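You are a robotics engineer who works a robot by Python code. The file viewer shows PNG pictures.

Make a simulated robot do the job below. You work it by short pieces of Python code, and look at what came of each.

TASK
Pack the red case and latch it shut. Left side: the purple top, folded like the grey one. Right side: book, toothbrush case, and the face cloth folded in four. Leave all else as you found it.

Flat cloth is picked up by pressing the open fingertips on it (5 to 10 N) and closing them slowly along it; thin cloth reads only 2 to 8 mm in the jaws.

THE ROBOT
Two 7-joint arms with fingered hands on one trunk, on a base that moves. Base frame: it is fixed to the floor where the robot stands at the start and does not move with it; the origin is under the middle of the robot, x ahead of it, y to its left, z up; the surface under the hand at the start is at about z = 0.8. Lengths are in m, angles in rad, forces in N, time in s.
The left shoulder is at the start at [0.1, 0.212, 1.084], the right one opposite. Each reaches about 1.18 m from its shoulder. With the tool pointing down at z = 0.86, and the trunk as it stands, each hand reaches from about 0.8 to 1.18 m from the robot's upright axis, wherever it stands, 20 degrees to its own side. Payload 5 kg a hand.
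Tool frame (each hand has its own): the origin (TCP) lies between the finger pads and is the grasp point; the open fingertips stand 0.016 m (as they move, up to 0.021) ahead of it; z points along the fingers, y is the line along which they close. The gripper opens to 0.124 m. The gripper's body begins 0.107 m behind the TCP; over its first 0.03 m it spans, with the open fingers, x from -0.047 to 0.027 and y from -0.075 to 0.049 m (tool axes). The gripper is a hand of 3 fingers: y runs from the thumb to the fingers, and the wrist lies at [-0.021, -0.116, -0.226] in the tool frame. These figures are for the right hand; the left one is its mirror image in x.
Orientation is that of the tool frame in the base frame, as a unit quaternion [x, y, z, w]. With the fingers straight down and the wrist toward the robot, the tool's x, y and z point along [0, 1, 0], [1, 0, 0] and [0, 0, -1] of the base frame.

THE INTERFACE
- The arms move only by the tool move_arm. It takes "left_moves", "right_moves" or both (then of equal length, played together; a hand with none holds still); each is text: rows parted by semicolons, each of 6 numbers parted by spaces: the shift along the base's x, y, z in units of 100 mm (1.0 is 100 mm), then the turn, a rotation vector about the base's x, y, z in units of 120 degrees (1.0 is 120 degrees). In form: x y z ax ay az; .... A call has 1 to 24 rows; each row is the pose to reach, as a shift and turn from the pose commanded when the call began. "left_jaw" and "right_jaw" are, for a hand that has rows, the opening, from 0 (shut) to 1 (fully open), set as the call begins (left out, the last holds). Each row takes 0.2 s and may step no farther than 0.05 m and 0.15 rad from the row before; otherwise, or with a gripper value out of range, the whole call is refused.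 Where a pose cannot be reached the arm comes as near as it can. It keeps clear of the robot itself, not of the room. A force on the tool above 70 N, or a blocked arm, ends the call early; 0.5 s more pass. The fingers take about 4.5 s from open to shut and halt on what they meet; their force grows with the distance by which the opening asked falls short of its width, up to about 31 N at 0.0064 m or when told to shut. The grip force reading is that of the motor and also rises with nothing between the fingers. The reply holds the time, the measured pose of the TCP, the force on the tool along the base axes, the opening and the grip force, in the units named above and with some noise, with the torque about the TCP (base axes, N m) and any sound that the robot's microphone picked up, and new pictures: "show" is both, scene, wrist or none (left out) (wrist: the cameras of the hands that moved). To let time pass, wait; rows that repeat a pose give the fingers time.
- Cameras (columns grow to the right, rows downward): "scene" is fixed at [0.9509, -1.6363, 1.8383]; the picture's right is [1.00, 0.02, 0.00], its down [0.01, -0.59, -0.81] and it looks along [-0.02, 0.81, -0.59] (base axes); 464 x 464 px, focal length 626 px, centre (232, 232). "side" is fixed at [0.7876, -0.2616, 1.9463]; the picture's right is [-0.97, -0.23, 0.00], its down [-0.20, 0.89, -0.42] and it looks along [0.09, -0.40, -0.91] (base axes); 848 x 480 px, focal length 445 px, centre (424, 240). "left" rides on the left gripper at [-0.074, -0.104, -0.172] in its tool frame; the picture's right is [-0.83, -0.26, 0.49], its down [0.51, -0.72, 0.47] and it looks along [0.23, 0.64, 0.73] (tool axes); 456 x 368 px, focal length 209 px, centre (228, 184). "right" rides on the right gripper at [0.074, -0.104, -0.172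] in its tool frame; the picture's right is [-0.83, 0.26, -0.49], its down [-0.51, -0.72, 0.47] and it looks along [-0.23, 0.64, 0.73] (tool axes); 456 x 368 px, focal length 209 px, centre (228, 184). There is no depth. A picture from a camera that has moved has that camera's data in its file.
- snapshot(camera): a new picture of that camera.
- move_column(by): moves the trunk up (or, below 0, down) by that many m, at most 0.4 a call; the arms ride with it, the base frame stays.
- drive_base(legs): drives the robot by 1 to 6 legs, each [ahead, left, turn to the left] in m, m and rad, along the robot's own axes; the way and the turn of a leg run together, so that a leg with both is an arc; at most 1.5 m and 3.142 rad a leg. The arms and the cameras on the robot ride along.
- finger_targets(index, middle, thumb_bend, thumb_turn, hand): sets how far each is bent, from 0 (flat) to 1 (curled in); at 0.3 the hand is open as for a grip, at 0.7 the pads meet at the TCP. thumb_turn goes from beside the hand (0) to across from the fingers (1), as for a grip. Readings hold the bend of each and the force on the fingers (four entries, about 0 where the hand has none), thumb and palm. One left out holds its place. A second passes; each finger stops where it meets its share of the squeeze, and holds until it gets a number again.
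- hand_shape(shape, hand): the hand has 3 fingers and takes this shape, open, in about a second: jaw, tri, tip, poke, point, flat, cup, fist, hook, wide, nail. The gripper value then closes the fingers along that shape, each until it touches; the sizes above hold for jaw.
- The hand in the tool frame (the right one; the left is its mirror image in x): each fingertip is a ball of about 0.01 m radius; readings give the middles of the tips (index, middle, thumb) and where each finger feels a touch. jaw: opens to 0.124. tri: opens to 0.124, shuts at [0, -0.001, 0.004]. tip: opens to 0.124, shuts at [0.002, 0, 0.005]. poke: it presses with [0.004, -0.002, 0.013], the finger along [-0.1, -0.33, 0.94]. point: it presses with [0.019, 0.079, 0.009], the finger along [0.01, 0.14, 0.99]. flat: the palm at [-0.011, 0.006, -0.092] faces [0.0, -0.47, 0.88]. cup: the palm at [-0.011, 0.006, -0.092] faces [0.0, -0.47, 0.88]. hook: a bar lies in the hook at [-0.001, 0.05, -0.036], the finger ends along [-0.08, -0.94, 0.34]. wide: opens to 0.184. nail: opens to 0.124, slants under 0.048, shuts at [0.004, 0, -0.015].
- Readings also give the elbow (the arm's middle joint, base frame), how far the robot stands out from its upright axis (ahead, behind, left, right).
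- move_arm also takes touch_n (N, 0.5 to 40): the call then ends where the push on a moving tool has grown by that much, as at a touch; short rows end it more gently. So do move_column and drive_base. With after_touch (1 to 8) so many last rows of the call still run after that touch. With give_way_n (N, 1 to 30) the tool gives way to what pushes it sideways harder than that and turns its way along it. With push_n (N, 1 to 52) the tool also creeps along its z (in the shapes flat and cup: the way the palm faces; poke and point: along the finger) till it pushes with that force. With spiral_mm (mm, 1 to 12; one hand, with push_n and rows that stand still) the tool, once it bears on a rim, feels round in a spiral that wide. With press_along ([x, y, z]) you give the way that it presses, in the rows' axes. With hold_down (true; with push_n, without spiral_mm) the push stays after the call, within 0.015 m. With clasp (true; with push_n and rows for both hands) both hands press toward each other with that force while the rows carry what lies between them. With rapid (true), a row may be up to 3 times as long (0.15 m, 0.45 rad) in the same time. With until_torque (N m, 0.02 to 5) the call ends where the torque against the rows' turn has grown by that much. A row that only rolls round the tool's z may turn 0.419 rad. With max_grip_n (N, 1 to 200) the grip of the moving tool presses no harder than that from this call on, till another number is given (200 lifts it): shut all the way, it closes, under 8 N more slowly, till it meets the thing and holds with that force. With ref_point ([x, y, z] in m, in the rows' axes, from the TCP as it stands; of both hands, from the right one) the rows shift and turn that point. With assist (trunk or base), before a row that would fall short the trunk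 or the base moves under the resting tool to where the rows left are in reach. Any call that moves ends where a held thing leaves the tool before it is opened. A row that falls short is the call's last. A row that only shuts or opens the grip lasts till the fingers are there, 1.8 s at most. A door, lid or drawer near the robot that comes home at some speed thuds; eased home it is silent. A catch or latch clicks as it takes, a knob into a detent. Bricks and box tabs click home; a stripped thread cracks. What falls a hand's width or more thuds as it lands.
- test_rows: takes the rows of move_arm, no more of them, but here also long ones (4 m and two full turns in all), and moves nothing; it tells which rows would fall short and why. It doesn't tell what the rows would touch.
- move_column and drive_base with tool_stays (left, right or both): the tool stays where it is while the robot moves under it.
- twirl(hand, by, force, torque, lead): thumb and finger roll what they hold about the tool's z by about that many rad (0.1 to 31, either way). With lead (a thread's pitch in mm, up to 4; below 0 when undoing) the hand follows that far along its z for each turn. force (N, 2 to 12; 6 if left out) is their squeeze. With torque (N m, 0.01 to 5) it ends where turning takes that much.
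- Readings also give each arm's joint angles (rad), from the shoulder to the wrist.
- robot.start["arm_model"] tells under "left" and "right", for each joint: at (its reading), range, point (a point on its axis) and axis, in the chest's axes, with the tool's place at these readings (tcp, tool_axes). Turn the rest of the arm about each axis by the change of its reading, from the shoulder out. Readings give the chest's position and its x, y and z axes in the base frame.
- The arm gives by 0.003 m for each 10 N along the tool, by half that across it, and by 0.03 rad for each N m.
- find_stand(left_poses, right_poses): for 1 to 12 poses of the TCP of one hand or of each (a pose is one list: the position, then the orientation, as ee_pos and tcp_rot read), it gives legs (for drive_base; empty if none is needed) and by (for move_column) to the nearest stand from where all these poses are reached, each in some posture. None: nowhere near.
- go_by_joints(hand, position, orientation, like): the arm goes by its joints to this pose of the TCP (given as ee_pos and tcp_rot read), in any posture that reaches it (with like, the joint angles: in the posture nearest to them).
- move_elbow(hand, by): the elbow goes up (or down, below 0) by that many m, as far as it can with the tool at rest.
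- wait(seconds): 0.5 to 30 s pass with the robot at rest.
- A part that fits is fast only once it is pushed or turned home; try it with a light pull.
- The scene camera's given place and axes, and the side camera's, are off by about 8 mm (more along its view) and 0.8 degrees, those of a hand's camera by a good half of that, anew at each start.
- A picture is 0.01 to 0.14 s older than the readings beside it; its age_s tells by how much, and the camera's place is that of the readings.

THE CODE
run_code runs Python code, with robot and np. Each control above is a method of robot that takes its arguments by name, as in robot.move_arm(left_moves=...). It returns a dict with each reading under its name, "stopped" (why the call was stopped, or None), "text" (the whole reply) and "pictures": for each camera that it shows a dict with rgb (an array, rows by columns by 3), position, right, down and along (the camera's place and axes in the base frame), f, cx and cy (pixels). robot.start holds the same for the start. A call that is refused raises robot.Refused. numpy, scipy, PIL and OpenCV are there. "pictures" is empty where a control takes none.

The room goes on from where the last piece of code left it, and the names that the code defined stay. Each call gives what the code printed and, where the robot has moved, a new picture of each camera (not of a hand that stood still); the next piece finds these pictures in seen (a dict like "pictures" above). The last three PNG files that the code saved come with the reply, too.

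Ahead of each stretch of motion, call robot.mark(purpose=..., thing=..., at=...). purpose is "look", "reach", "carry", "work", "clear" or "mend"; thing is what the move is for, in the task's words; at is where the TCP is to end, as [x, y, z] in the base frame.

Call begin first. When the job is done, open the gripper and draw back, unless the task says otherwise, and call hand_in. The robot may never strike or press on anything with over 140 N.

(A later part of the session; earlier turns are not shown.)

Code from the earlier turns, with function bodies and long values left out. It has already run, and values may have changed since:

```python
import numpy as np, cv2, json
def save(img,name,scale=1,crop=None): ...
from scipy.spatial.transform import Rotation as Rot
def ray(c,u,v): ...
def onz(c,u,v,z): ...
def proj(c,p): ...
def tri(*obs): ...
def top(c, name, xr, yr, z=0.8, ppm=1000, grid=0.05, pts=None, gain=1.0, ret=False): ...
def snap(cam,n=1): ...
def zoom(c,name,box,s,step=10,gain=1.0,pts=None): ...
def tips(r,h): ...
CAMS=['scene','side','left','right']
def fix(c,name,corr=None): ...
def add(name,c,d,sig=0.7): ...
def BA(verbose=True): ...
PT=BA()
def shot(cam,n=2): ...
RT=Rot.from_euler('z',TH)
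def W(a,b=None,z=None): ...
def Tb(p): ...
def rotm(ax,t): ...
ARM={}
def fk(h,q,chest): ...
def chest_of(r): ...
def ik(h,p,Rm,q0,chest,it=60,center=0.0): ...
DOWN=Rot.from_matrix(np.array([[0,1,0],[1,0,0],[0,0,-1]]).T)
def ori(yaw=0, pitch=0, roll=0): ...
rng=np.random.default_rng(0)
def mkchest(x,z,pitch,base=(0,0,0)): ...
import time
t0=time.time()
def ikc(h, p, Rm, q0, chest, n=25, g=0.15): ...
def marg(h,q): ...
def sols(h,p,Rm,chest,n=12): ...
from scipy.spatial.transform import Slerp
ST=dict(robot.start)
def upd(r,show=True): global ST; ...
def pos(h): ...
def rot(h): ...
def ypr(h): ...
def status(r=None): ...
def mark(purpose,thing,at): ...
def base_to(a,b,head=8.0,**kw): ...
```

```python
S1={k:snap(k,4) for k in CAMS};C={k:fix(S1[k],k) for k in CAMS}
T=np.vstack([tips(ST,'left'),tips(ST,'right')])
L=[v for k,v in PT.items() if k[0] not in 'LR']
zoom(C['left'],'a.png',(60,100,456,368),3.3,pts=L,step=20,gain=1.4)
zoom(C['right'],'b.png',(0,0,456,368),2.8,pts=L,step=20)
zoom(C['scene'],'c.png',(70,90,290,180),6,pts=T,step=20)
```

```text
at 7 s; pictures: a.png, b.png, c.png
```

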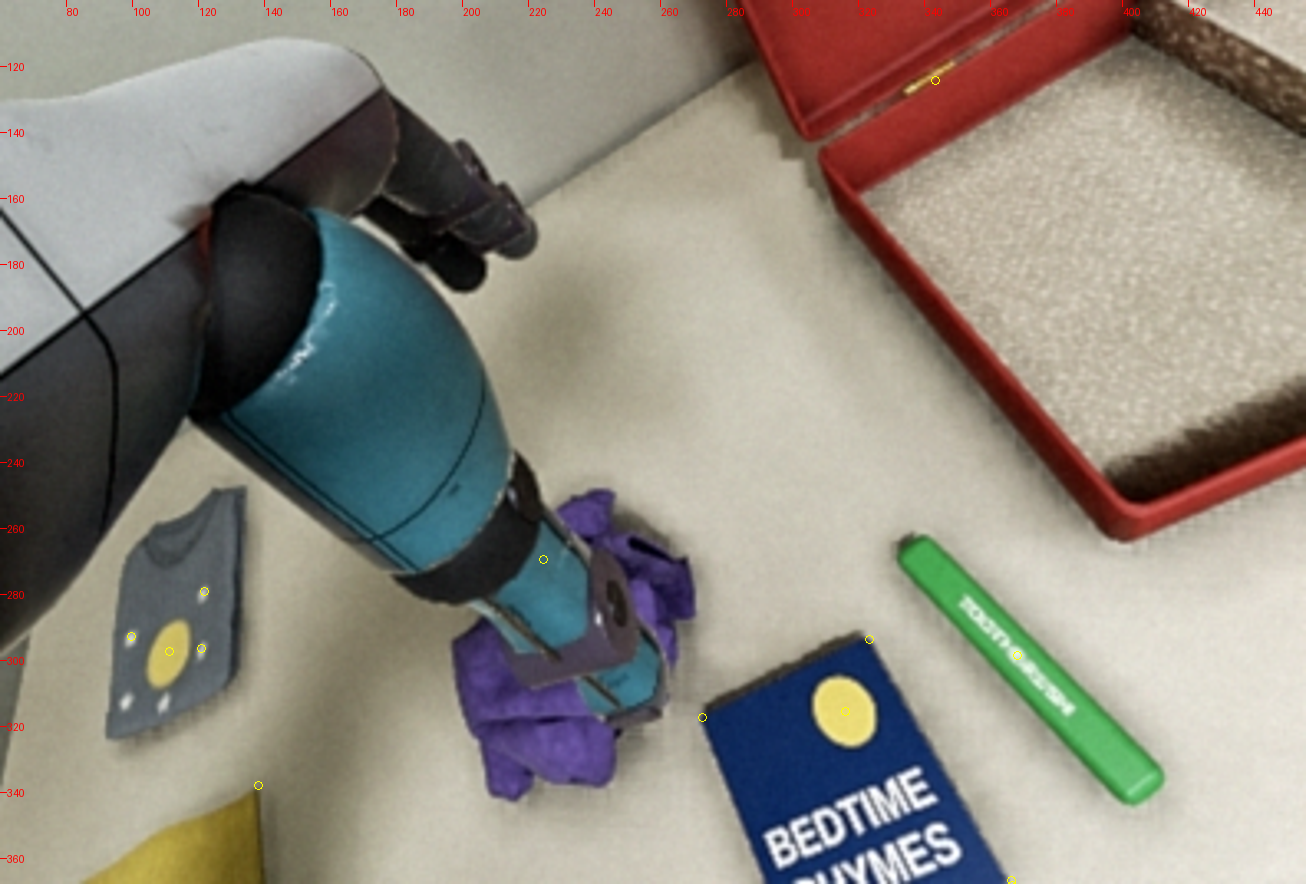

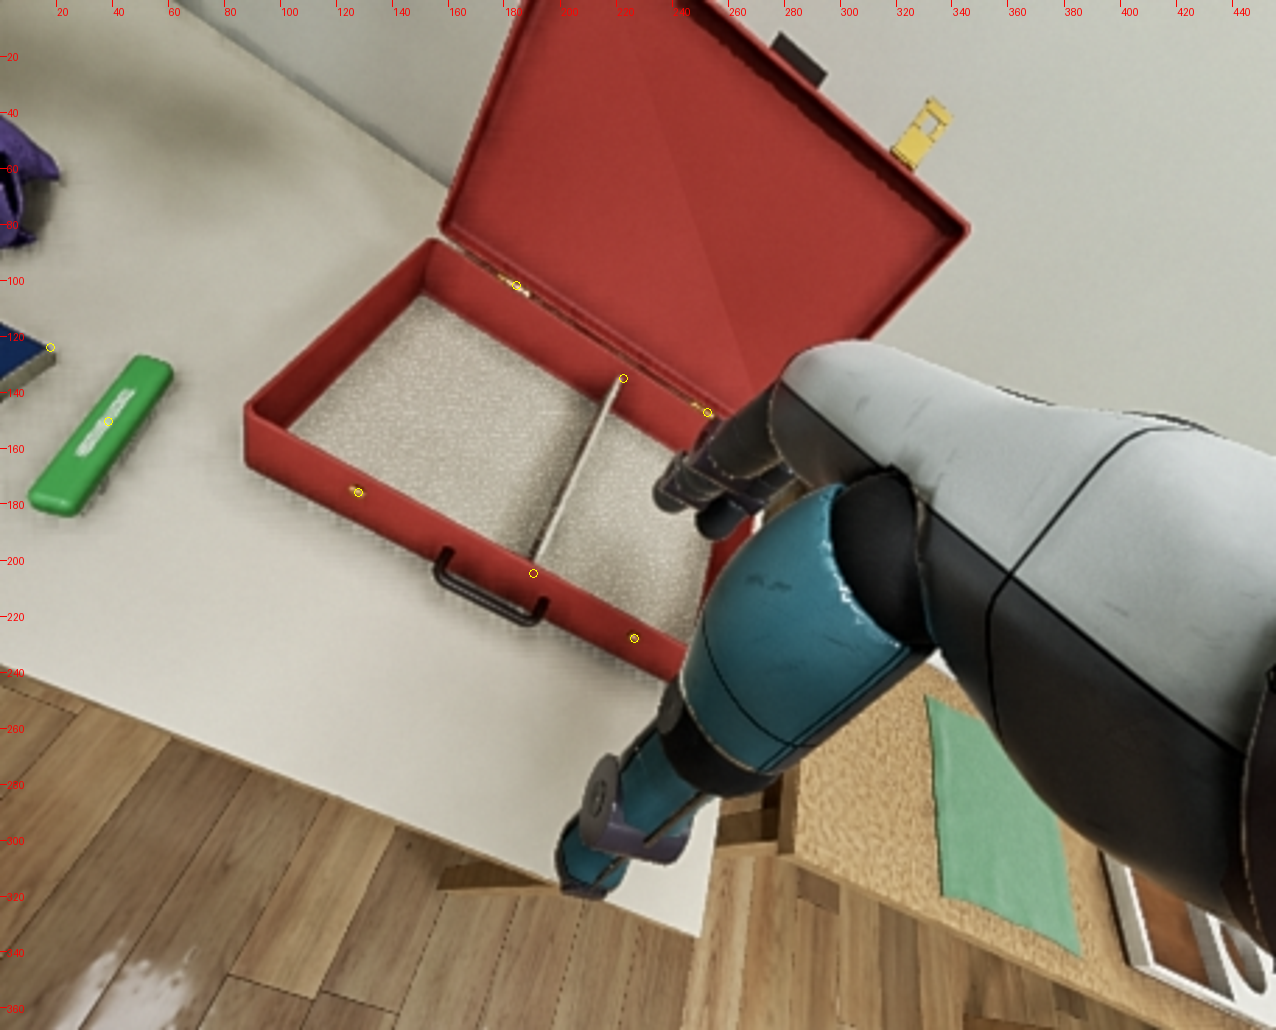

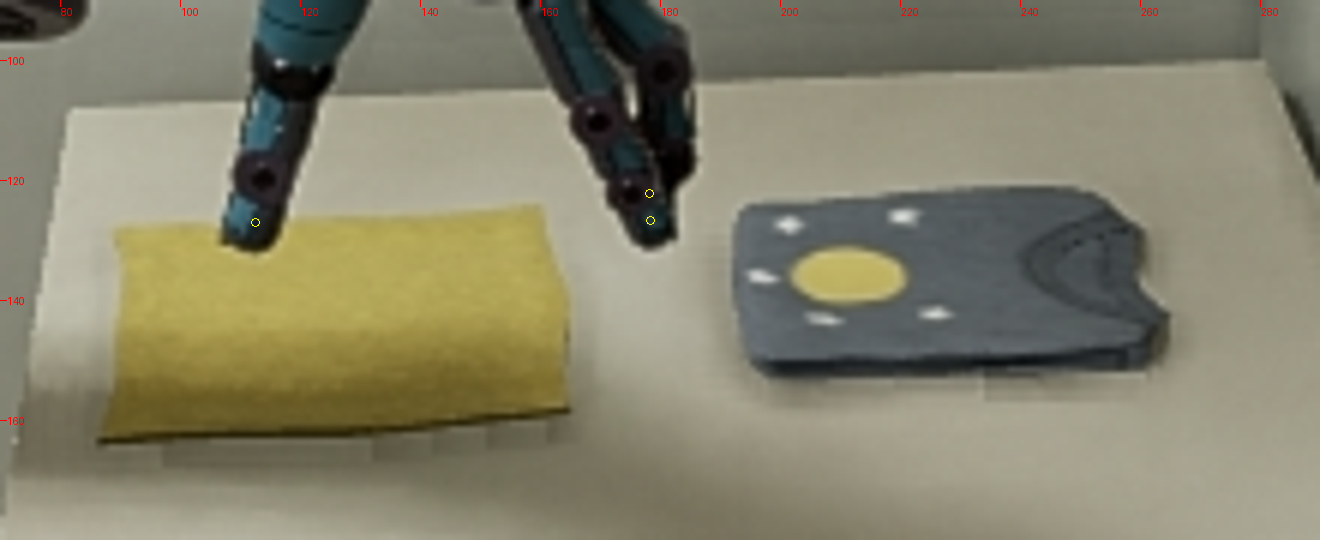

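```python
from scipy.ndimage import gaussian_filter1d
def dense(h,wps,blend=0.03,start=None):
    p0,r0=(pos(h),rot(h)) if start is None else start
    Pn=[p0];Rn=[r0]
    for w in wps:
        if isinstance(w[0],(list,tuple,np.ndarray)): Pn.append(np.array(w[0],float));Rn.append(w[1] if w[1] is not None else Rn[-1])
        else: Pn.append(np.array(w,float));Rn.append(Rn[-1])
    return np.array(Pn),Rn
def plan(paths,v=0.2,w=0.6,blend=0.025,acc=0.5,start=None,n=None):
    # paths: {hand:[waypoints]} with equal numbers of waypoints; returns per-hand positions and rotations, one per row
    D={h:dense(h,wp,start=None if start is None else start[h]) for h,wp in paths.items()}
    K=len(next(iter(D.values()))[0])
    seg=np.array([max(max(np.linalg.norm(Pn[i+1]-Pn[i]),(Rn[i+1]*Rn[i].inv()).magnitude()*v/w) for Pn,Rn in D.values()) for i in range(K-1)])+1e-5
    s=np.concatenate([[0],np.cumsum(seg)]);Ls=s[-1]
    N=max(int(Ls/0.002),20);ss=np.linspace(0,Ls,N)
    ta=min(v/acc,np.sqrt(Ls/acc));vp=acc*ta;Tt=Ls/vp+ta
    nr=max(1,int(np.ceil(Tt/0.2))) if n is None else n
    t=np.arange(1,nr+1)/nr*Tt
    sr=np.where(t<ta,0.5*acc*t**2,np.where(t>Tt-ta,Ls-0.5*acc*(Tt-t)**2,0.5*acc*ta**2+vp*(t-ta)))
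    out={}
    for h,(Pn,Rn) in D.items():
        Pd=np.stack([np.interp(ss,s,Pn[:,i]) for i in range(3)],1)
        if blend and K>2:
            sg=min(blend/(Ls/N),N/5);m=min(int(4*sg)+1,N-1)
            ext=np.vstack([2*Pd[0]-Pd[m:0:-1],Pd,2*Pd[-1]-Pd[-2:-m-2:-1]])
            Pd=gaussian_filter1d(ext,sg,axis=0,mode='nearest')[m:m+N]
        Pr=np.stack([np.interp(sr,ss,Pd[:,i]) for i in range(3)],1);Pr[-1]=Pn[-1]
        out[h]=(Pr,Slerp(s,Rot.concatenate(Rn))(np.clip(sr,0,Ls)))
    return out
def rows_of(Pr,Rr,p0,r0):
    return '; '.join(' '.join('%.4f'%x for x in list(W(Pr[i]-p0)*10)+list((Rr[i]*r0.inv()).as_rotvec()/np.radians(120))) for i in range(len(Pr)))
CMD={}
def cmd0(h):
    if h in CMD and np.linalg.norm(CMD[h][0]-pos(h))<0.003 and (CMD[h][1]*rot(h).inv()).magnitude()<0.03: return CMD[h]
    return pos(h),rot(h)
def play(out,lj=None,rj=None,hold=0,quiet=False,**kw):
    if hold: out={h:(np.vstack([Pr]+[Pr[-1:]]*hold),Rot.concatenate([Rr]+[Rr[len(Pr)-1]]*hold)) for h,(Pr,Rr) in out.items()}
    nr=len(next(iter(out.values()))[0]);nc=int(np.ceil(nr/24));cuts=np.linspace(0,nr,nc+1).round().astype(int)
    for i in range(nc):
        a={}
        for h,(Pr,Rr) in out.items():
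            a[h+'_moves']=rows_of(Pr[cuts[i]:cuts[i+1]],Rr[cuts[i]:cuts[i+1]],*cmd0(h))
        if i==0:
            if lj is not None:a['left_jaw']=float(lj)
            if rj is not None:a['right_jaw']=float(rj)
        r=upd(robot.move_arm(**a,**kw),False)
        for h,(Pr,Rr) in out.items():
            if r['stopped'] or 'push_n' in kw or 'give_way_n' in kw: CMD.pop(h,None)
            else: CMD[h]=(Pr[cuts[i+1]-1],Rr[int(cuts[i+1]-1)])
        if r['stopped']: break
    if not quiet or r['stopped']: status(r)
    return r
def go(L=None,R=None,v=0.2,w=0.6,blend=0.025,acc=0.5,n=None,**kw):
    paths={h:p for h,p in(('left',L),('right',R)) if p is not None}
    return play(plan(paths,v,w,blend,acc,n=n),**kw)
def sim(L=None,R=None,q=None,start=None,chest=None,verbose=True,**kw):
    paths={h:p for h,p in(('left',L),('right',R)) if p is not None}
    out=plan(paths,start=start,**kw);ch=chest_of(ST) if chest is None else chest;res={}
    for h,(Pr,Rr) in out.items():
        qq=np.array(ST[h+'_joint angles']) if q is None else q[h];ms=[];es=[];el=[]
        for i in range(len(Pr)):
            qq,e=ikc(h,W(Pr[i]),Rr[i].as_matrix(),qq,ch,n=1,g=0.08);ms.append(marg(h,qq));es.append(e);el.append(Tb(fk(h,qq,ch)[2][3]))
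        el=np.array(el)
        if verbose: print(h,'rows',len(Pr),'min margin %.2f'%min(ms),'max err %.3f'%max(es),'q end',qq.round(2),'elbow end',el[-1].round(2),'elbow zmin %.2f'%el[:,2].min())
        res[h]=qq
    return res
def test(L=None,R=None):
    a={}
    for h,wp in(('left',L),('right',R)):
        if wp is None: continue
        Pn,Rn=dense(h,wp);a[h+'_moves']=rows_of(Pn[1:],Rot.concatenate(Rn[1:]),*cmd0(h))
    print(robot.test_rows(**a)['text'])
BK=np.array([0.5724,-0.4442])
ch=chest_of(ST)
for o in sols('right',W(*BK,0.93),ori(1.7).as_matrix(),ch,14): print(o[0].round(2),Tb(o[1]).round(2),round(o[2],2))
sim(L=[((0.68,0.05,1.05),ori(-10))],R=[((0.52,-0.6,1.05),ori(0)),((*BK,0.9),ori(1.7))])
test(L=[((0.68,0.05,1.05),ori(-10))],R=[((*BK,0.9),ori(1.7))])
```

```text
[ 1.76  0.87 -1.48  2.2   0.73 -1.4   1.33] [ 0.31 -0.89  1.16] 0.32
[ 1.92  0.87 -1.67  2.2  -2.38  1.33 -1.73] [ 0.32 -0.89  1.21] 0.32
[-0.79  2.38  0.97  2.2   0.82 -1.08  1.67] [ 0.34 -0.85  1.34] 0.18
[-0.76  2.4   0.93  2.2  -2.32  1.07 -1.45] [ 0.34 -0.85  1.35] 0.17
Traceback (most recent call last):
  File "code12", line 77, in <module>
    sim(L=[((0.68,0.05,1.05),ori(-10))],R=[((0.52,-0.6,1.05),ori(0)),((*BK,0.9),ori(1.7))])
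    ~~~^^^^^^^^^^^^^^^^^^^^^^^^^^^^^^^^^^^^^^^^^^^^^^^^^^^^^^^^^^^^^^^^^^^^^^^^^^^^^^^^^^^^
  File "code12", line 59, in sim
    out=plan(paths,start=start,**kw);ch=chest_of(ST) if chest is None else chest;res={}
  File "code12", line 23, in plan
    Pd=np.stack([np.interp(ss,s,Pn[:,i]) for i in range(3)],1)
                 ~~~~~~~~~^^^^^^^^^^^^^^
ValueError: fp and xp are not of the same length.
at 7 s; pictures: none, as the robot has not moved
```

```python
mark('reach','face cloth',(0.68,0.05,1.05))
go(L=[((0.68,0.05,1.05),ori(-10))],v=0.23)
mark('reach','book',(*BK,0.815))
upd(robot.hand_shape(shape='wide',hand='right'))
print(ST['right_fingertips'])
def joints_to(h,p,R,like=None):
    CMD.pop(h,None)
    kw={} if like is None else dict(like=[float(x) for x in like])
    return upd(robot.go_by_joints(hand=h,position=[float(x) for x in W(p)],orientation=[float(x) for x in R.as_quat()],**kw))
try:
    joints_to('right',(*BK,0.92),ori(1.7),[1.76,0.87,-1.48,2.2,0.73,-1.4,1.33])
except robot.Refused as e: print(e)
```

```text
t 10.1 stopped: None
  > left joints allow a turn about the tool's z of: [3.142, -2.618]
  L [0.6799 0.0505 1.0501] ypr [-9.8  0.2 -0.3] w 0.1237 g 0.0 F [0.1 0.2 0. ] ff [0.1, 0.1, 0.0, 0.0, 0.1, 0.0] q [ 1.54  1.16 -0.89  1.84  1.17 -1.24  0.45]
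  R [ 0.4591 -0.9357  1.1616] ypr [-0.5 -0.2  0.1] w 0.1237 g 0.1 F [ 0.5  0.1 -0.4] ff [0.0, 0.1, 0.1, 0.1, 0.1, 0.0] q [ 0.49  2.56 -0.65  1.98 -0.04  0.34  2.34]
t 11.0 stopped: None
  L [0.6797 0.0505 1.0502] ypr [-9.8  0.1 -0.2] w 0.1237 g 0.2 F [0.1 0.2 0.1] ff [0.1, 0.1, 0.0, 0.0, 0.1, 0.0] q [ 1.54  1.16 -0.89  1.84  1.17 -1.24  0.45]
  R [ 0.4591 -0.9356  1.1618] ypr [-0.5 -0.2  0.1] w 0.1828 g 0.1 F [ 0.5 -0.3 -0.4] ff [0.0, 0.0, 0.0, 0.0, 0.1, 0.0] q [ 0.49  2.56 -0.65  1.98 -0.04  0.34  2.34]
[[0.0097, 0.1, -0.0176], [-0.0159, 0.0989, -0.0169], [0.0011, -0.1032, -0.0192]]
t 17.2 stopped: None
  L [0.6797 0.0504 1.0501] ypr [-9.8  0.1 -0.2] w 0.1237 g 0.1 F [0.1 0.2 0.1] ff [0.0, 0.0, 0.1, 0.0, 0.0, 0.0] q [ 1.54  1.16 -0.89  1.84  1.17 -1.24  0.45]
  R [ 0.572  -0.4442  0.9201] ypr [ 1.7 -0.1  0.3] w 0.1836 g 0.0 F [ 0.7 -0.4 -0.5] ff [0.1, 0.0, 0.0, 0.1, 0.0, 0.1] q [ 1.68  0.87 -1.42  2.19  0.7  -1.41  1.3 ]
at 17 s; pictures: scene, right, left, side
```

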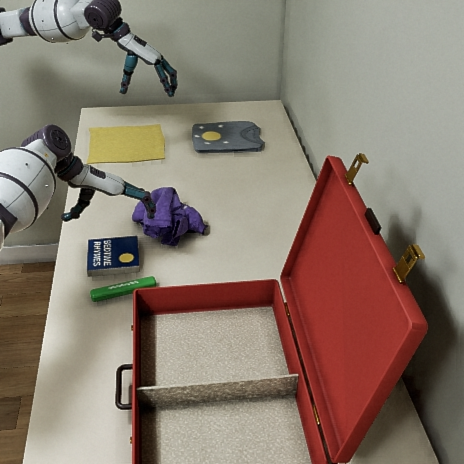

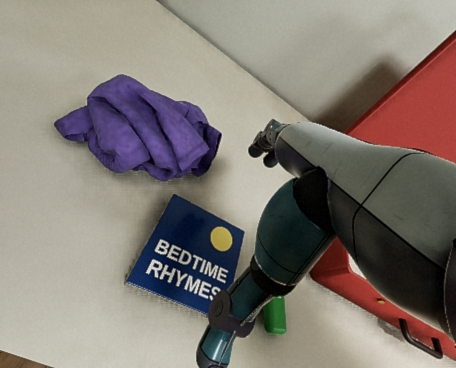

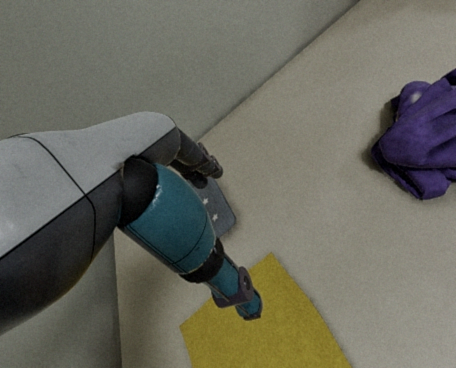

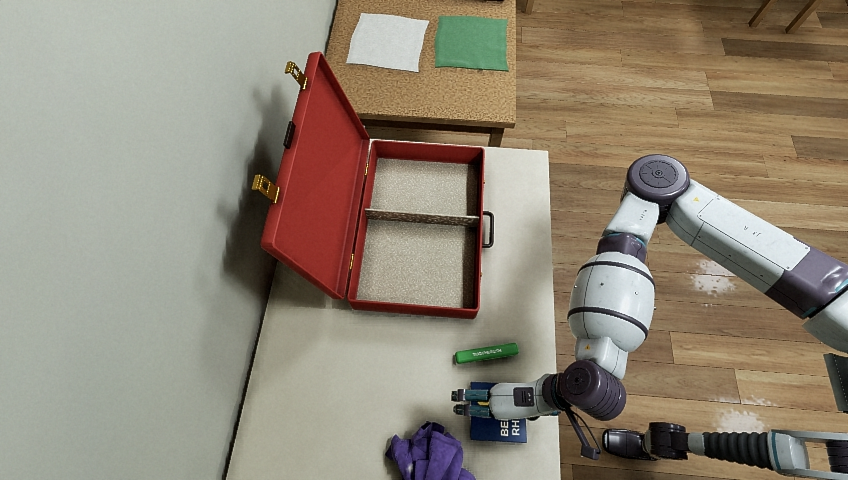

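```python
S2={k:snap(k,3) for k in CAMS};C={k:fix(S2[k],k) for k in CAMS}
L=[v for k,v in PT.items() if k[0] not in 'LR']
zoom(C['right'],'a.png',(40,60,400,345),3.6,pts=L,step=20)
zoom(C['left'],'b.png',(150,50,456,368),3.3,pts=L,step=20,gain=1.4)
T=np.vstack([tips(ST,'left'),tips(ST,'right')])
zoom(C['scene'],'c.png',(50,50,230,260),5,pts=T,step=20)
```

```text
at 17 s; pictures: a.png, b.png, c.png
```

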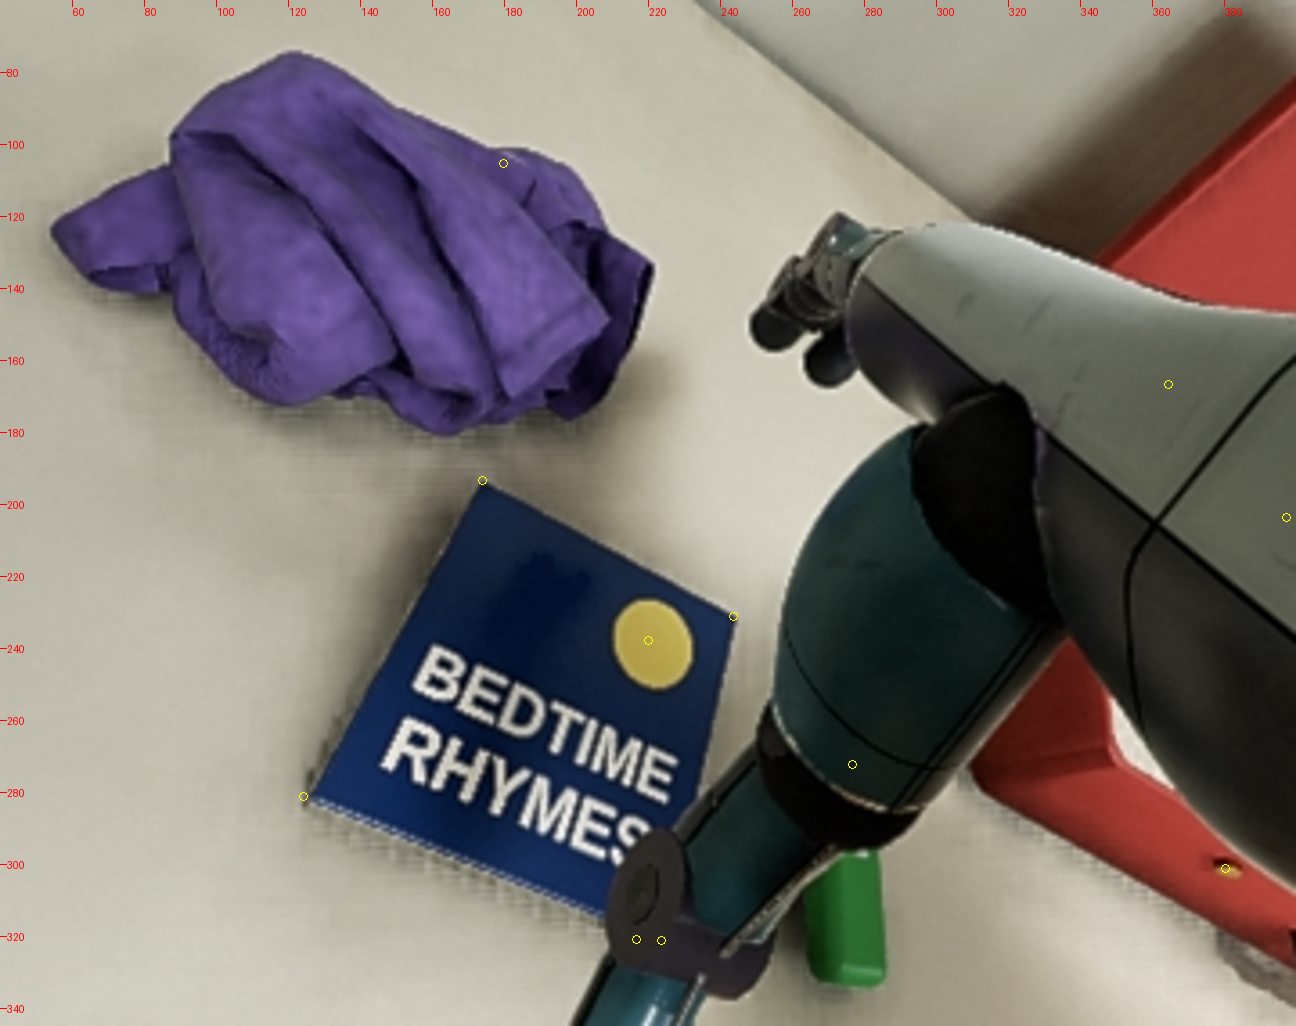

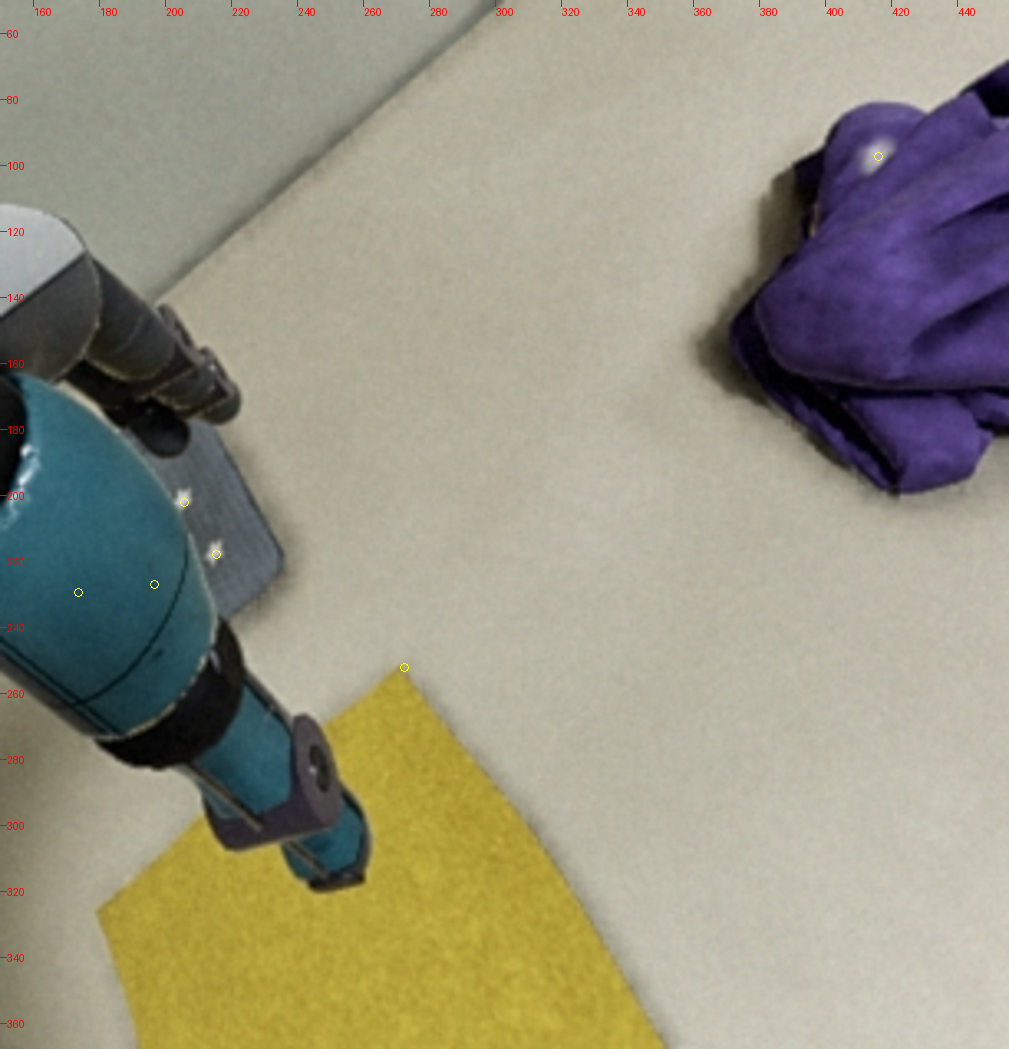

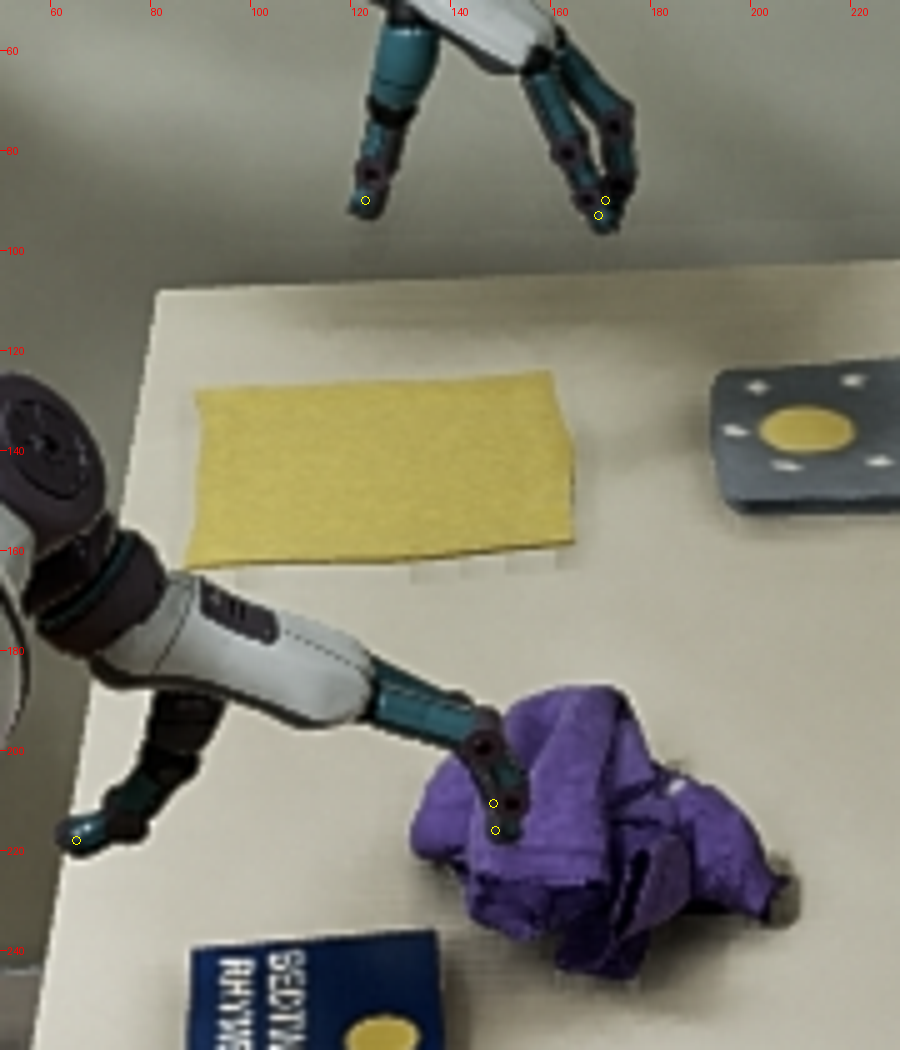

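```python
mark('reach','book',(*BK,0.817))
go(R=[((0.572,-0.442,0.828),ori(1.7))],v=0.12,rj=0.8)
print(ST['right_fingertips'])
go(R=[((0.572,-0.442,0.802),ori(1.7))],v=0.02,touch_n=2.5)
print(Tb(tips(ST,'right')))
```

```text
t 18.9 stopped: None
  > right joints allow a turn about the tool's z of: [1.745, -4.189]
  L [0.6799 0.0506 1.0503] ypr [-9.8  0.1 -0.2] w 0.1237 g 0.0 F [0.  0.2 0. ] ff [0.0, 0.0, 0.1, 0.0, 0.1, 0.0] q [ 1.54  1.16 -0.89  1.84  1.17 -1.24  0.45]
  R [ 0.5726 -0.4422  0.8274] ypr [ 1.7  0.1 -0.3] w 0.1485 g 0.1 F [0.3 0.3 0.3] ff [0.1, 0.0, 0.0, 0.1, 0.1, 0.1] q [ 1.58  0.84 -1.5   2.12  0.54 -1.32  1.35]
[[0.0086, 0.0809, -0.003], [-0.0158, 0.0831, -0.0026], [0.0002, -0.0821, -0.0036]]
t 20.9 stopped: stopped in row 7 (right hand): the force on the tool changed by as much as was asked; the commanded pose now lies on the row's line, as far along as the tool got
  > right_touch: [-, [-0.0101, 0.0873, 0.0092], -]
  > right joints allow a turn about the tool's z of: [1.745, -4.189]
  > stopped in row 7 (right hand): the force on the tool changed by as much as was asked; the commanded pose now lies on the row's line, as far along as the tool got
  L [0.6797 0.0505 1.0501] ypr [-9.8  0.1 -0.2] w 0.1237 g 0.1 F [0.1 0.2 0. ] ff [0.0, 0.0, 0.1, 0.1, 0.0, 0.0] q [ 1.54  1.16 -0.89  1.84  1.17 -1.24  0.45]
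  R [ 0.5727 -0.4415  0.808 ] ypr [ 1.7  0.4 -0.3] w 0.1469 g 0.0 F [ 0.3 -0.3  0.9] ff [0.0, 0.9, 0.0, 0.1, 0.0, 0.0] q [ 1.54  0.83 -1.5   2.1   0.5  -1.3   1.35]
[[ 0.6551 -0.4303  0.8125]
 [ 0.657  -0.4552  0.8107]
 [ 0.4892 -0.4436  0.8109]]
at 21 s; pictures: scene, right, side
```

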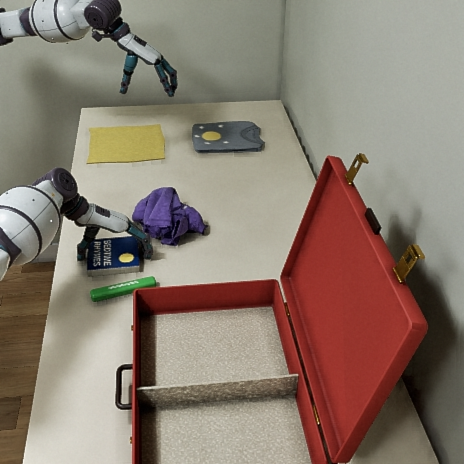

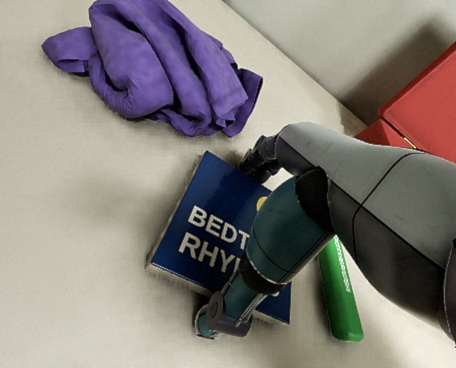

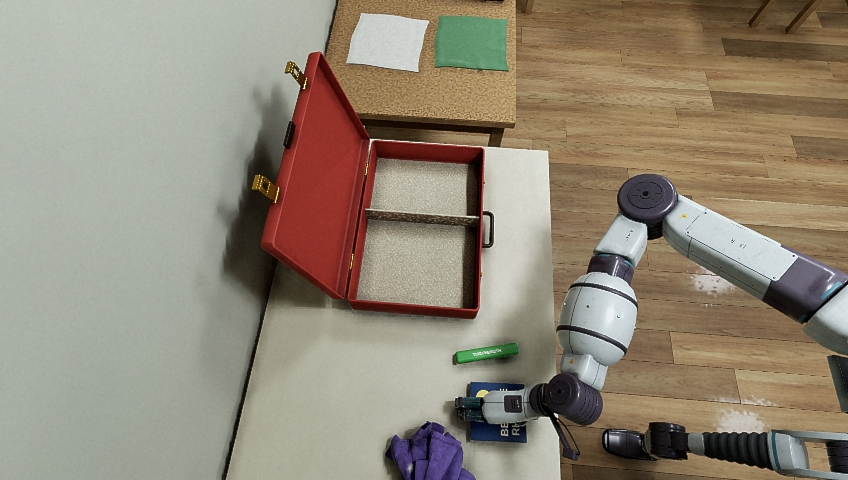

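```python
def status(r=None):
    if r is not None:
        print('t',r.get('time_s'),'stopped:',r.get('stopped'))
        for line in r.get('text','').split('\n'):
            if line.split(':')[0] not in robot.start and line.strip() and not line.startswith(('at ','stopped in')) and 'joints allow' not in line: print('  >',line)
    for h in('left','right'):
        print(' ',h[0].upper(),pos(h).round(4),'ypr',ypr(h).round(1),'w',ST[h+'_gripper_width'],'g',ST[h+'_gripper_force'],'F',Tb(ST[h+'_ft_force']).round(1),'ff',ST[h+'_finger forces'],'q',np.round(ST[h+'_joint angles'],2))
go(R=[((0.572,-0.442,0.8135),ori(1.7))],n=2,hold=3,rj=0.55,max_grip_n=16)
print(Tb(tips(ST,'right')))
if 0.118<ST['right_gripper_width']<0.135:
    mark('carry','book',(0.84,-1.04,0.82))
    go(R=[((0.572,-0.442,0.86),ori(1.7))],v=0.08)
```

```text
t 22.1 stopped: None
  > left_mean force: [0.08, 0.26, -0.03]
  > right_mean force: [0.0, -0.43, 4.23]
  > right_touch: [[0.0089, 0.0638, -0.007], [-0.0143, 0.0667, 0.0059], [0.0003, -0.0648, -0.0061]]
  L [0.679  0.0504 1.0505] ypr [-9.8  0.2 -0.2] w 0.1237 g 0.0 F [ 0.2  0.4 -0.1] ff [0.0, 0.0, 0.0, 0.1, 0.0, 0.0] q [ 1.54  1.16 -0.89  1.84  1.17 -1.24  0.45]
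  R [ 0.5705 -0.4421  0.8154] ypr [ 1.7 -0.2 -0.1] w 0.1264 g 16.5 F [-1.8 -0.8  5.5] ff [12.9, 4.2, 0.1, 0.0, 19.3, 0.0] q [ 1.55  0.84 -1.5   2.11  0.52 -1.31  1.34]
[[ 0.645  -0.431   0.812 ]
 [ 0.643  -0.4561  0.8109]
 [ 0.495  -0.444   0.8147]]
t 23.4 stopped: None
  > right_touch: [[0.0088, 0.0647, -0.0071], [-0.0164, 0.065, 0.0042], [0.0012, -0.0651, -0.0054]]
  L [0.6798 0.0504 1.0499] ypr [-9.8  0.1 -0.2] w 0.1237 g 0.1 F [0.3 0.2 0. ] ff [0.0, 0.0, 0.0, 0.0, 0.1, 0.1] q [ 1.54  1.16 -0.89  1.84  1.17 -1.24  0.45]
  R [ 0.572  -0.4433  0.8595] ypr [ 1.7 -0.1 -0.2] w 0.1269 g 15.8 F [ 0.2 -0.3 -2.1] ff [13.4, 4.7, 0.1, 0.0, 18.4, 0.0] q [ 1.6   0.85 -1.46  2.15  0.6  -1.36  1.32]
at 23 s; pictures: scene, right, side
```

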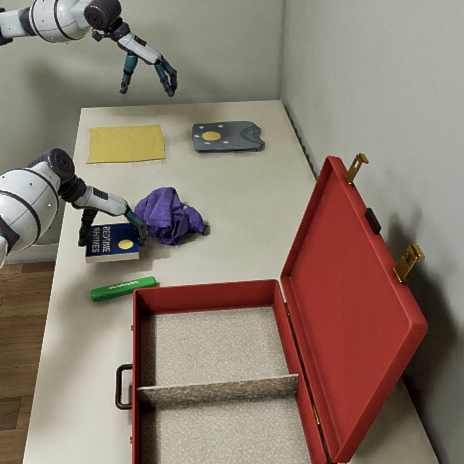

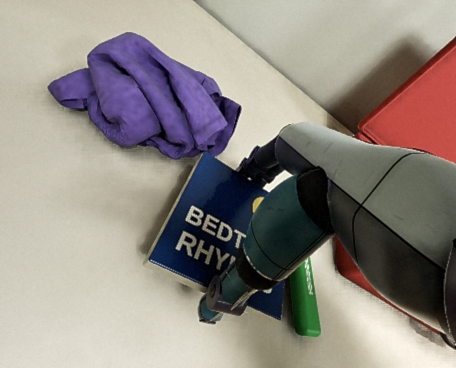

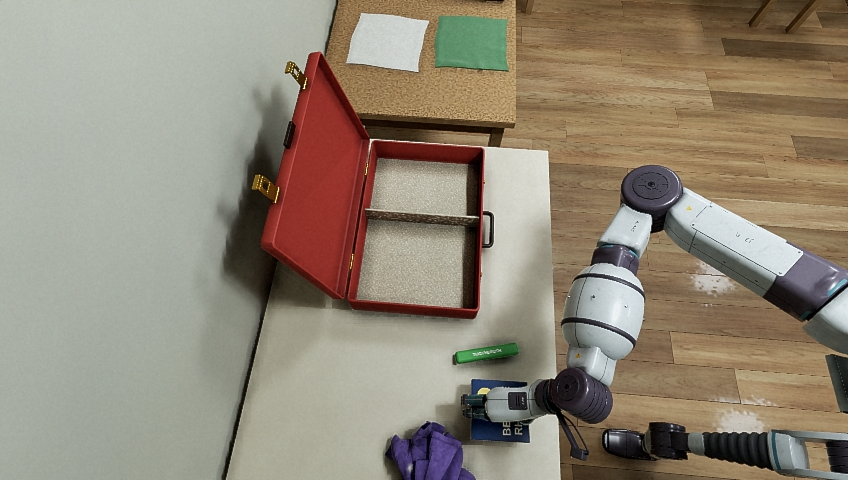

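```python
wp=[((0.59,-0.47,0.96),ori(1.7)),((0.84,-1.038,0.97),ori(0)),((0.84,-1.038,0.90),ori(0))]
sim(R=wp);test(R=wp)
go(R=wp,v=0.22)
```

```text
right rows 22 min margin 0.34 max err 0.000 q end [ 1.64  0.77 -0.7   0.51  1.21 -1.   -0.48] elbow end [ 0.33 -0.86  1.14] elbow zmin 1.12
every row is in reach
right fingertips at the last pose, as now bent (base frame): [[1.049, -0.892, 0.897], [1.051, -0.917, 0.895], [0.902, -0.922, 0.899]]
t 28.0 stopped: None
  > right_touch: [[0.0091, 0.0649, -0.0057], [-0.0163, 0.0639, 0.0045], [0.0009, -0.0655, -0.0063]]
  L [0.6799 0.0501 1.0502] ypr [-9.8  0.1 -0.2] w 0.1237 g 0.1 F [0.1 0.2 0. ] ff [0.1, 0.0, 0.0, 0.1, 0.0, 0.0] q [ 1.54  1.16 -0.89  1.84  1.17 -1.24  0.45]
  R [ 0.8397 -1.0391  0.8996] ypr [ 0.2 -0.  -0.2] w 0.1261 g 16.3 F [ 0.1 -0.2 -2.2] ff [13.4, 4.2, 0.0, 0.0, 17.7, 0.0] q [ 1.76  0.82 -1.18  0.5   1.59 -0.9  -0.47]
at 28 s; pictures: scene, right, side
```

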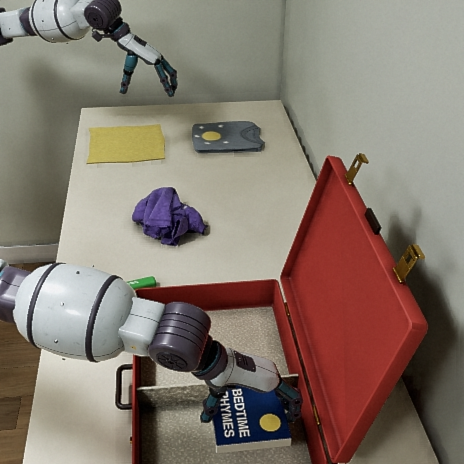

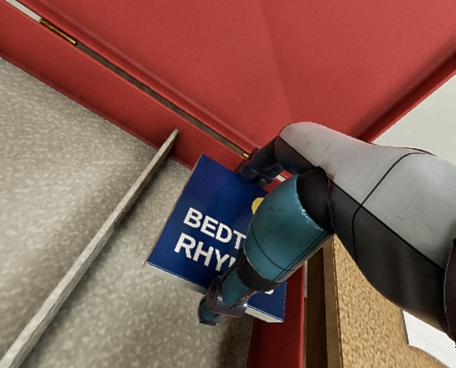

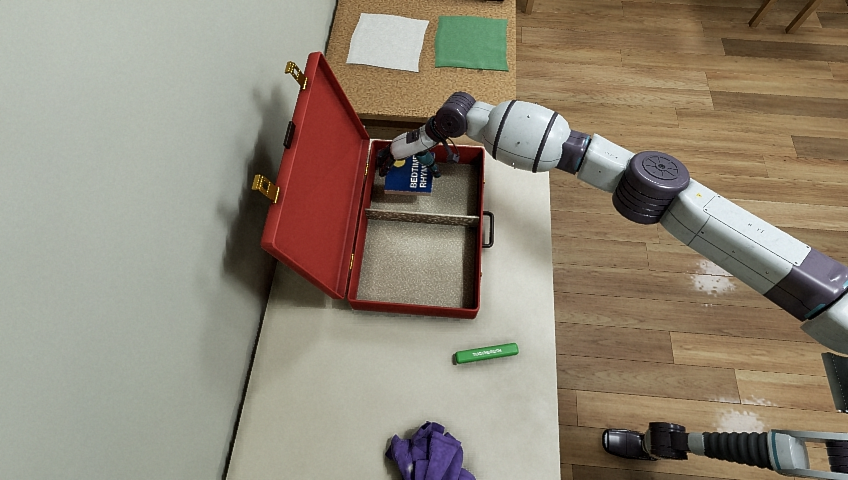

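```python
wp=[((0.835,-1.035,0.812),ori(0))]
sim(R=wp);test(R=wp)
go(R=[((0.835,-1.035,0.836),ori(0))],v=0.1)
go(R=wp,v=0.025,touch_n=3)
```

```text
right rows 5 min margin 0.31 max err 0.000 q end [ 1.63  0.72 -0.9   0.34  1.45 -0.85 -0.61] elbow end [ 0.34 -0.84  1.12] elbow zmin 1.12
every row is in reach
right fingertips at the last pose, as now bent (base frame): [[1.043, -0.89, 0.808], [1.044, -0.915, 0.807], [0.895, -0.92, 0.811]]
t 29.4 stopped: None
  > right_touch: [[0.0087, 0.0646, -0.006], [-0.0155, 0.0652, 0.0046], [0.0007, -0.0649, -0.0051]]
  L [0.6799 0.0502 1.0501] ypr [-9.8  0.1 -0.2] w 0.1237 g 0.1 F [0.2 0.2 0. ] ff [0.1, 0.0, 0.0, 0.1, 0.1, 0.0] q [ 1.54  1.16 -0.89  1.84  1.17 -1.24  0.45]
  R [ 0.8347 -1.0357  0.8351] ypr [ 0.2 -0.  -0.2] w 0.1258 g 15.8 F [ 0.9 -0.1 -2.4] ff [14.1, 3.8, 0.0, 0.0, 18.1, 0.0] q [ 1.67  0.78 -1.13  0.43  1.61 -0.84 -0.54]
t 30.8 stopped: stopped in row 4 (right hand): the force on the tool changed by as much as was asked; the commanded pose now lies on the row's line, as far along as the tool got
  > right_touch: [[0.0094, 0.0645, -0.0058], [-0.0153, 0.0645, 0.004], [0.0013, -0.0638, -0.0052]]
  L [0.6799 0.0501 1.05  ] ypr [-9.8  0.1 -0.2] w 0.1237 g 0.0 F [ 0.   0.2 -0.1] ff [0.0, 0.1, 0.1, 0.1, 0.0, 0.0] q [ 1.54  1.16 -0.89  1.84  1.17 -1.24  0.45]
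  R [ 0.8346 -1.0365  0.8239] ypr [ 0.2 -0.1 -0.1] w 0.1258 g 16.1 F [ 0.4 -0.5 -1.6] ff [14.2, 4.1, 0.0, 0.2, 18.2, 0.0] q [ 1.67  0.76 -1.11  0.38  1.62 -0.83 -0.58]
at 31 s; pictures: scene, right, side
```

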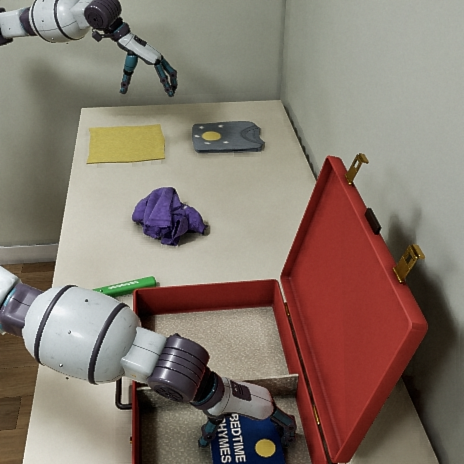

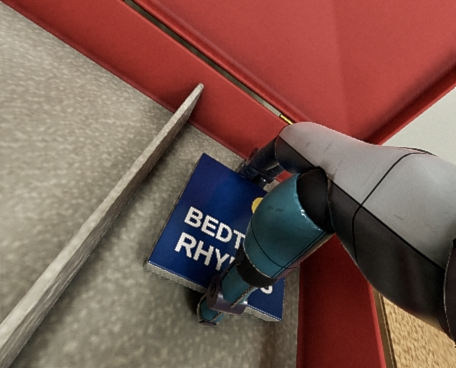

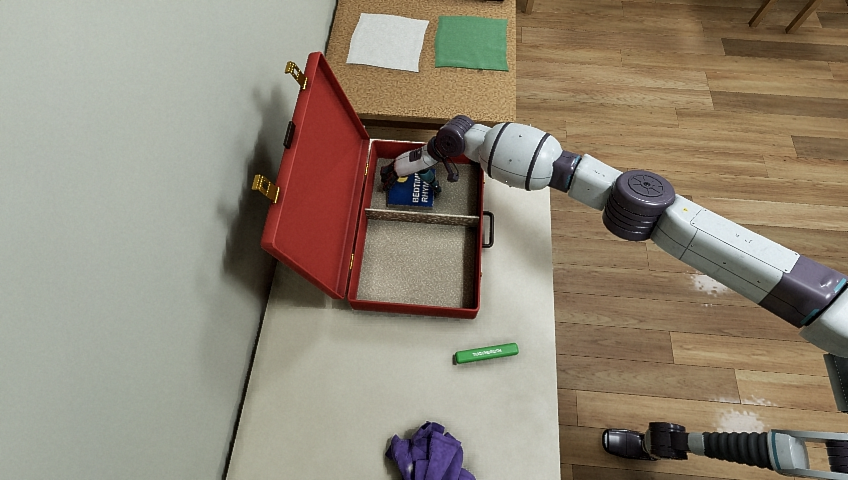

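```python
mark('clear','book',(0.82,-1.02,0.95))
p=pos('right')
go(R=[(p,None)],n=1,hold=1,rj=0.79,quiet=True)
TBp=np.array([0.602,-0.578])
wp=[((0.83,-1.03,0.96),ori(0)),((0.70,-0.80,1.0),ori(50)),((*TBp,0.97),ori(103.2)),((*TBp,0.93),ori(103.2))]
sim(R=wp);test(R=wp)
go(R=wp[:1],v=0.15,quiet=True)
mark('reach','toothbrush case',(*TBp,0.816))
go(R=wp[1:],v=0.23,w=0.7,rj=0.45)
upd(robot.hand_shape(shape='jaw',hand='right'))
```

```text
right rows 22 min margin 0.39 max err 0.000 q end [ 1.63  0.95 -1.2   1.63  1.95 -1.38 -1.23] elbow end [ 0.27 -0.91  1.14] elbow zmin 1.13
every row is in reach
right fingertips at the last pose, as now bent (base frame): [[0.638, -0.415, 0.933], [0.662, -0.406, 0.931], [0.706, -0.565, 0.934]]
t 38.0 stopped: None
  L [0.6795 0.0505 1.0497] ypr [-9.8  0.1 -0.2] w 0.1237 g 0.2 F [0.1 0.1 0. ] ff [0.1, 0.0, 0.0, 0.1, 0.0, 0.0] q [ 1.54  1.16 -0.89  1.84  1.17 -1.24  0.45]
  R [ 0.6014 -0.5774  0.9294] ypr [102.9  -0.2   0. ] w 0.0837 g 0.1 F [ 0.4 -0.2 -0.2] ff [0.0, 0.0, 0.0, 0.0, 0.0, 0.0] q [ 1.6   0.95 -1.16  1.64  1.92 -1.4  -1.21]
t 38.9 stopped: None
  L [0.6797 0.0503 1.0501] ypr [-9.8  0.1 -0.2] w 0.1237 g 0.1 F [0.1 0.1 0. ] ff [0.1, 0.1, 0.1, 0.0, 0.1, 0.0] q [ 1.54  1.16 -0.89  1.84  1.17 -1.24  0.45]
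  R [ 0.6017 -0.5777  0.9306] ypr [103.3  -0.3   0.1] w 0.1158 g 0.0 F [ 0.4 -0.1  0.2] ff [0.1, 0.0, 0.0, 0.0, 0.1, 0.1] q [ 1.6   0.94 -1.16  1.63  1.92 -1.4  -1.22]
at 39 s; pictures: scene, right, side
```

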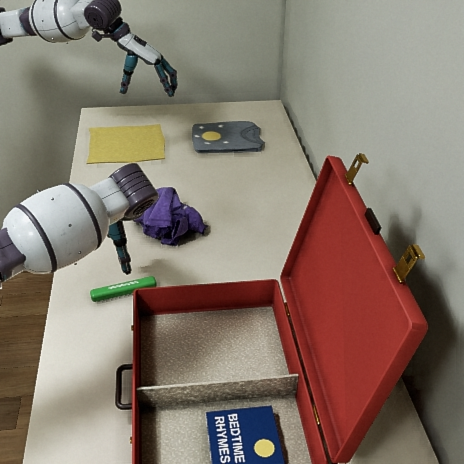

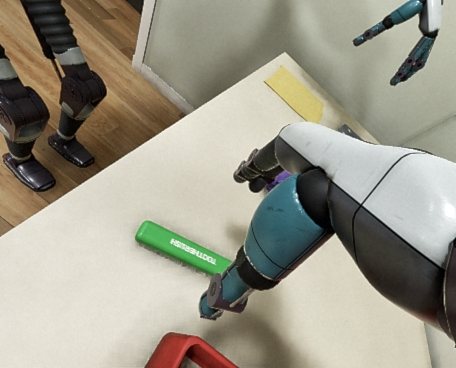

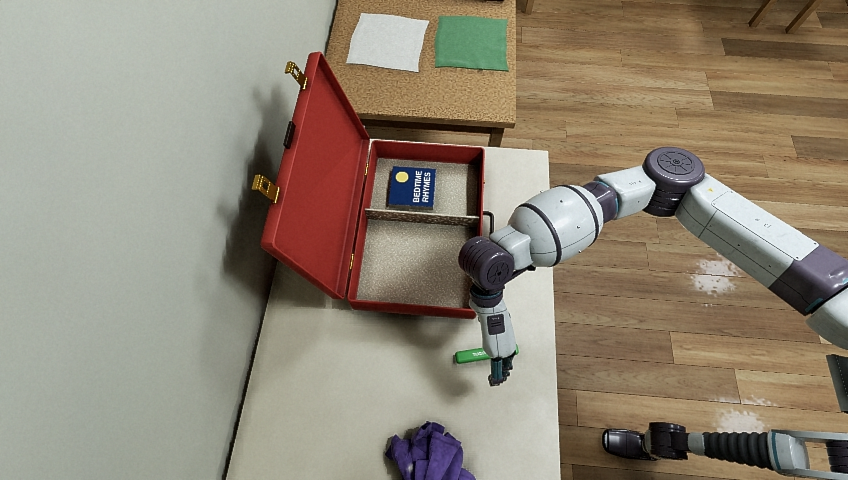

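```python
c=shot('right',1)
print(Tb(onz(c,186,243.5,0.822)))
go(R=[((*TBp,0.826),ori(103.2))],v=0.07,rj=0.42)
print(ST['right_fingertips']);print(Tb(tips(ST,'right')))
```

```text
[ 0.5856 -0.5731  0.822 ]
t 43.2 stopped: None
  L [0.6797 0.0504 1.0501] ypr [-9.8  0.1 -0.2] w 0.1237 g 0.1 F [0.  0.2 0.1] ff [0.0, 0.0, 0.1, 0.0, 0.1, 0.1] q [ 1.54  1.16 -0.89  1.84  1.17 -1.24  0.45]
  R [ 0.6021 -0.5773  0.8266] ypr [103.3  -0.2   0. ] w 0.0521 g 0.0 F [ 0.5  0.  -0.4] ff [0.0, 0.0, 0.0, 0.0, 0.0, 0.0] q [ 1.48  0.91 -1.19  1.56  1.86 -1.31 -1.32]
[[0.0081, 0.0359, 0.0043], [-0.0143, 0.0355, 0.0054], [0.0001, -0.0359, 0.0032]]
[[ 0.586  -0.5443  0.8222]
 [ 0.6079 -0.5395  0.821 ]
 [ 0.6103 -0.6123  0.8235]]
at 43 s; pictures: scene, right, side
```

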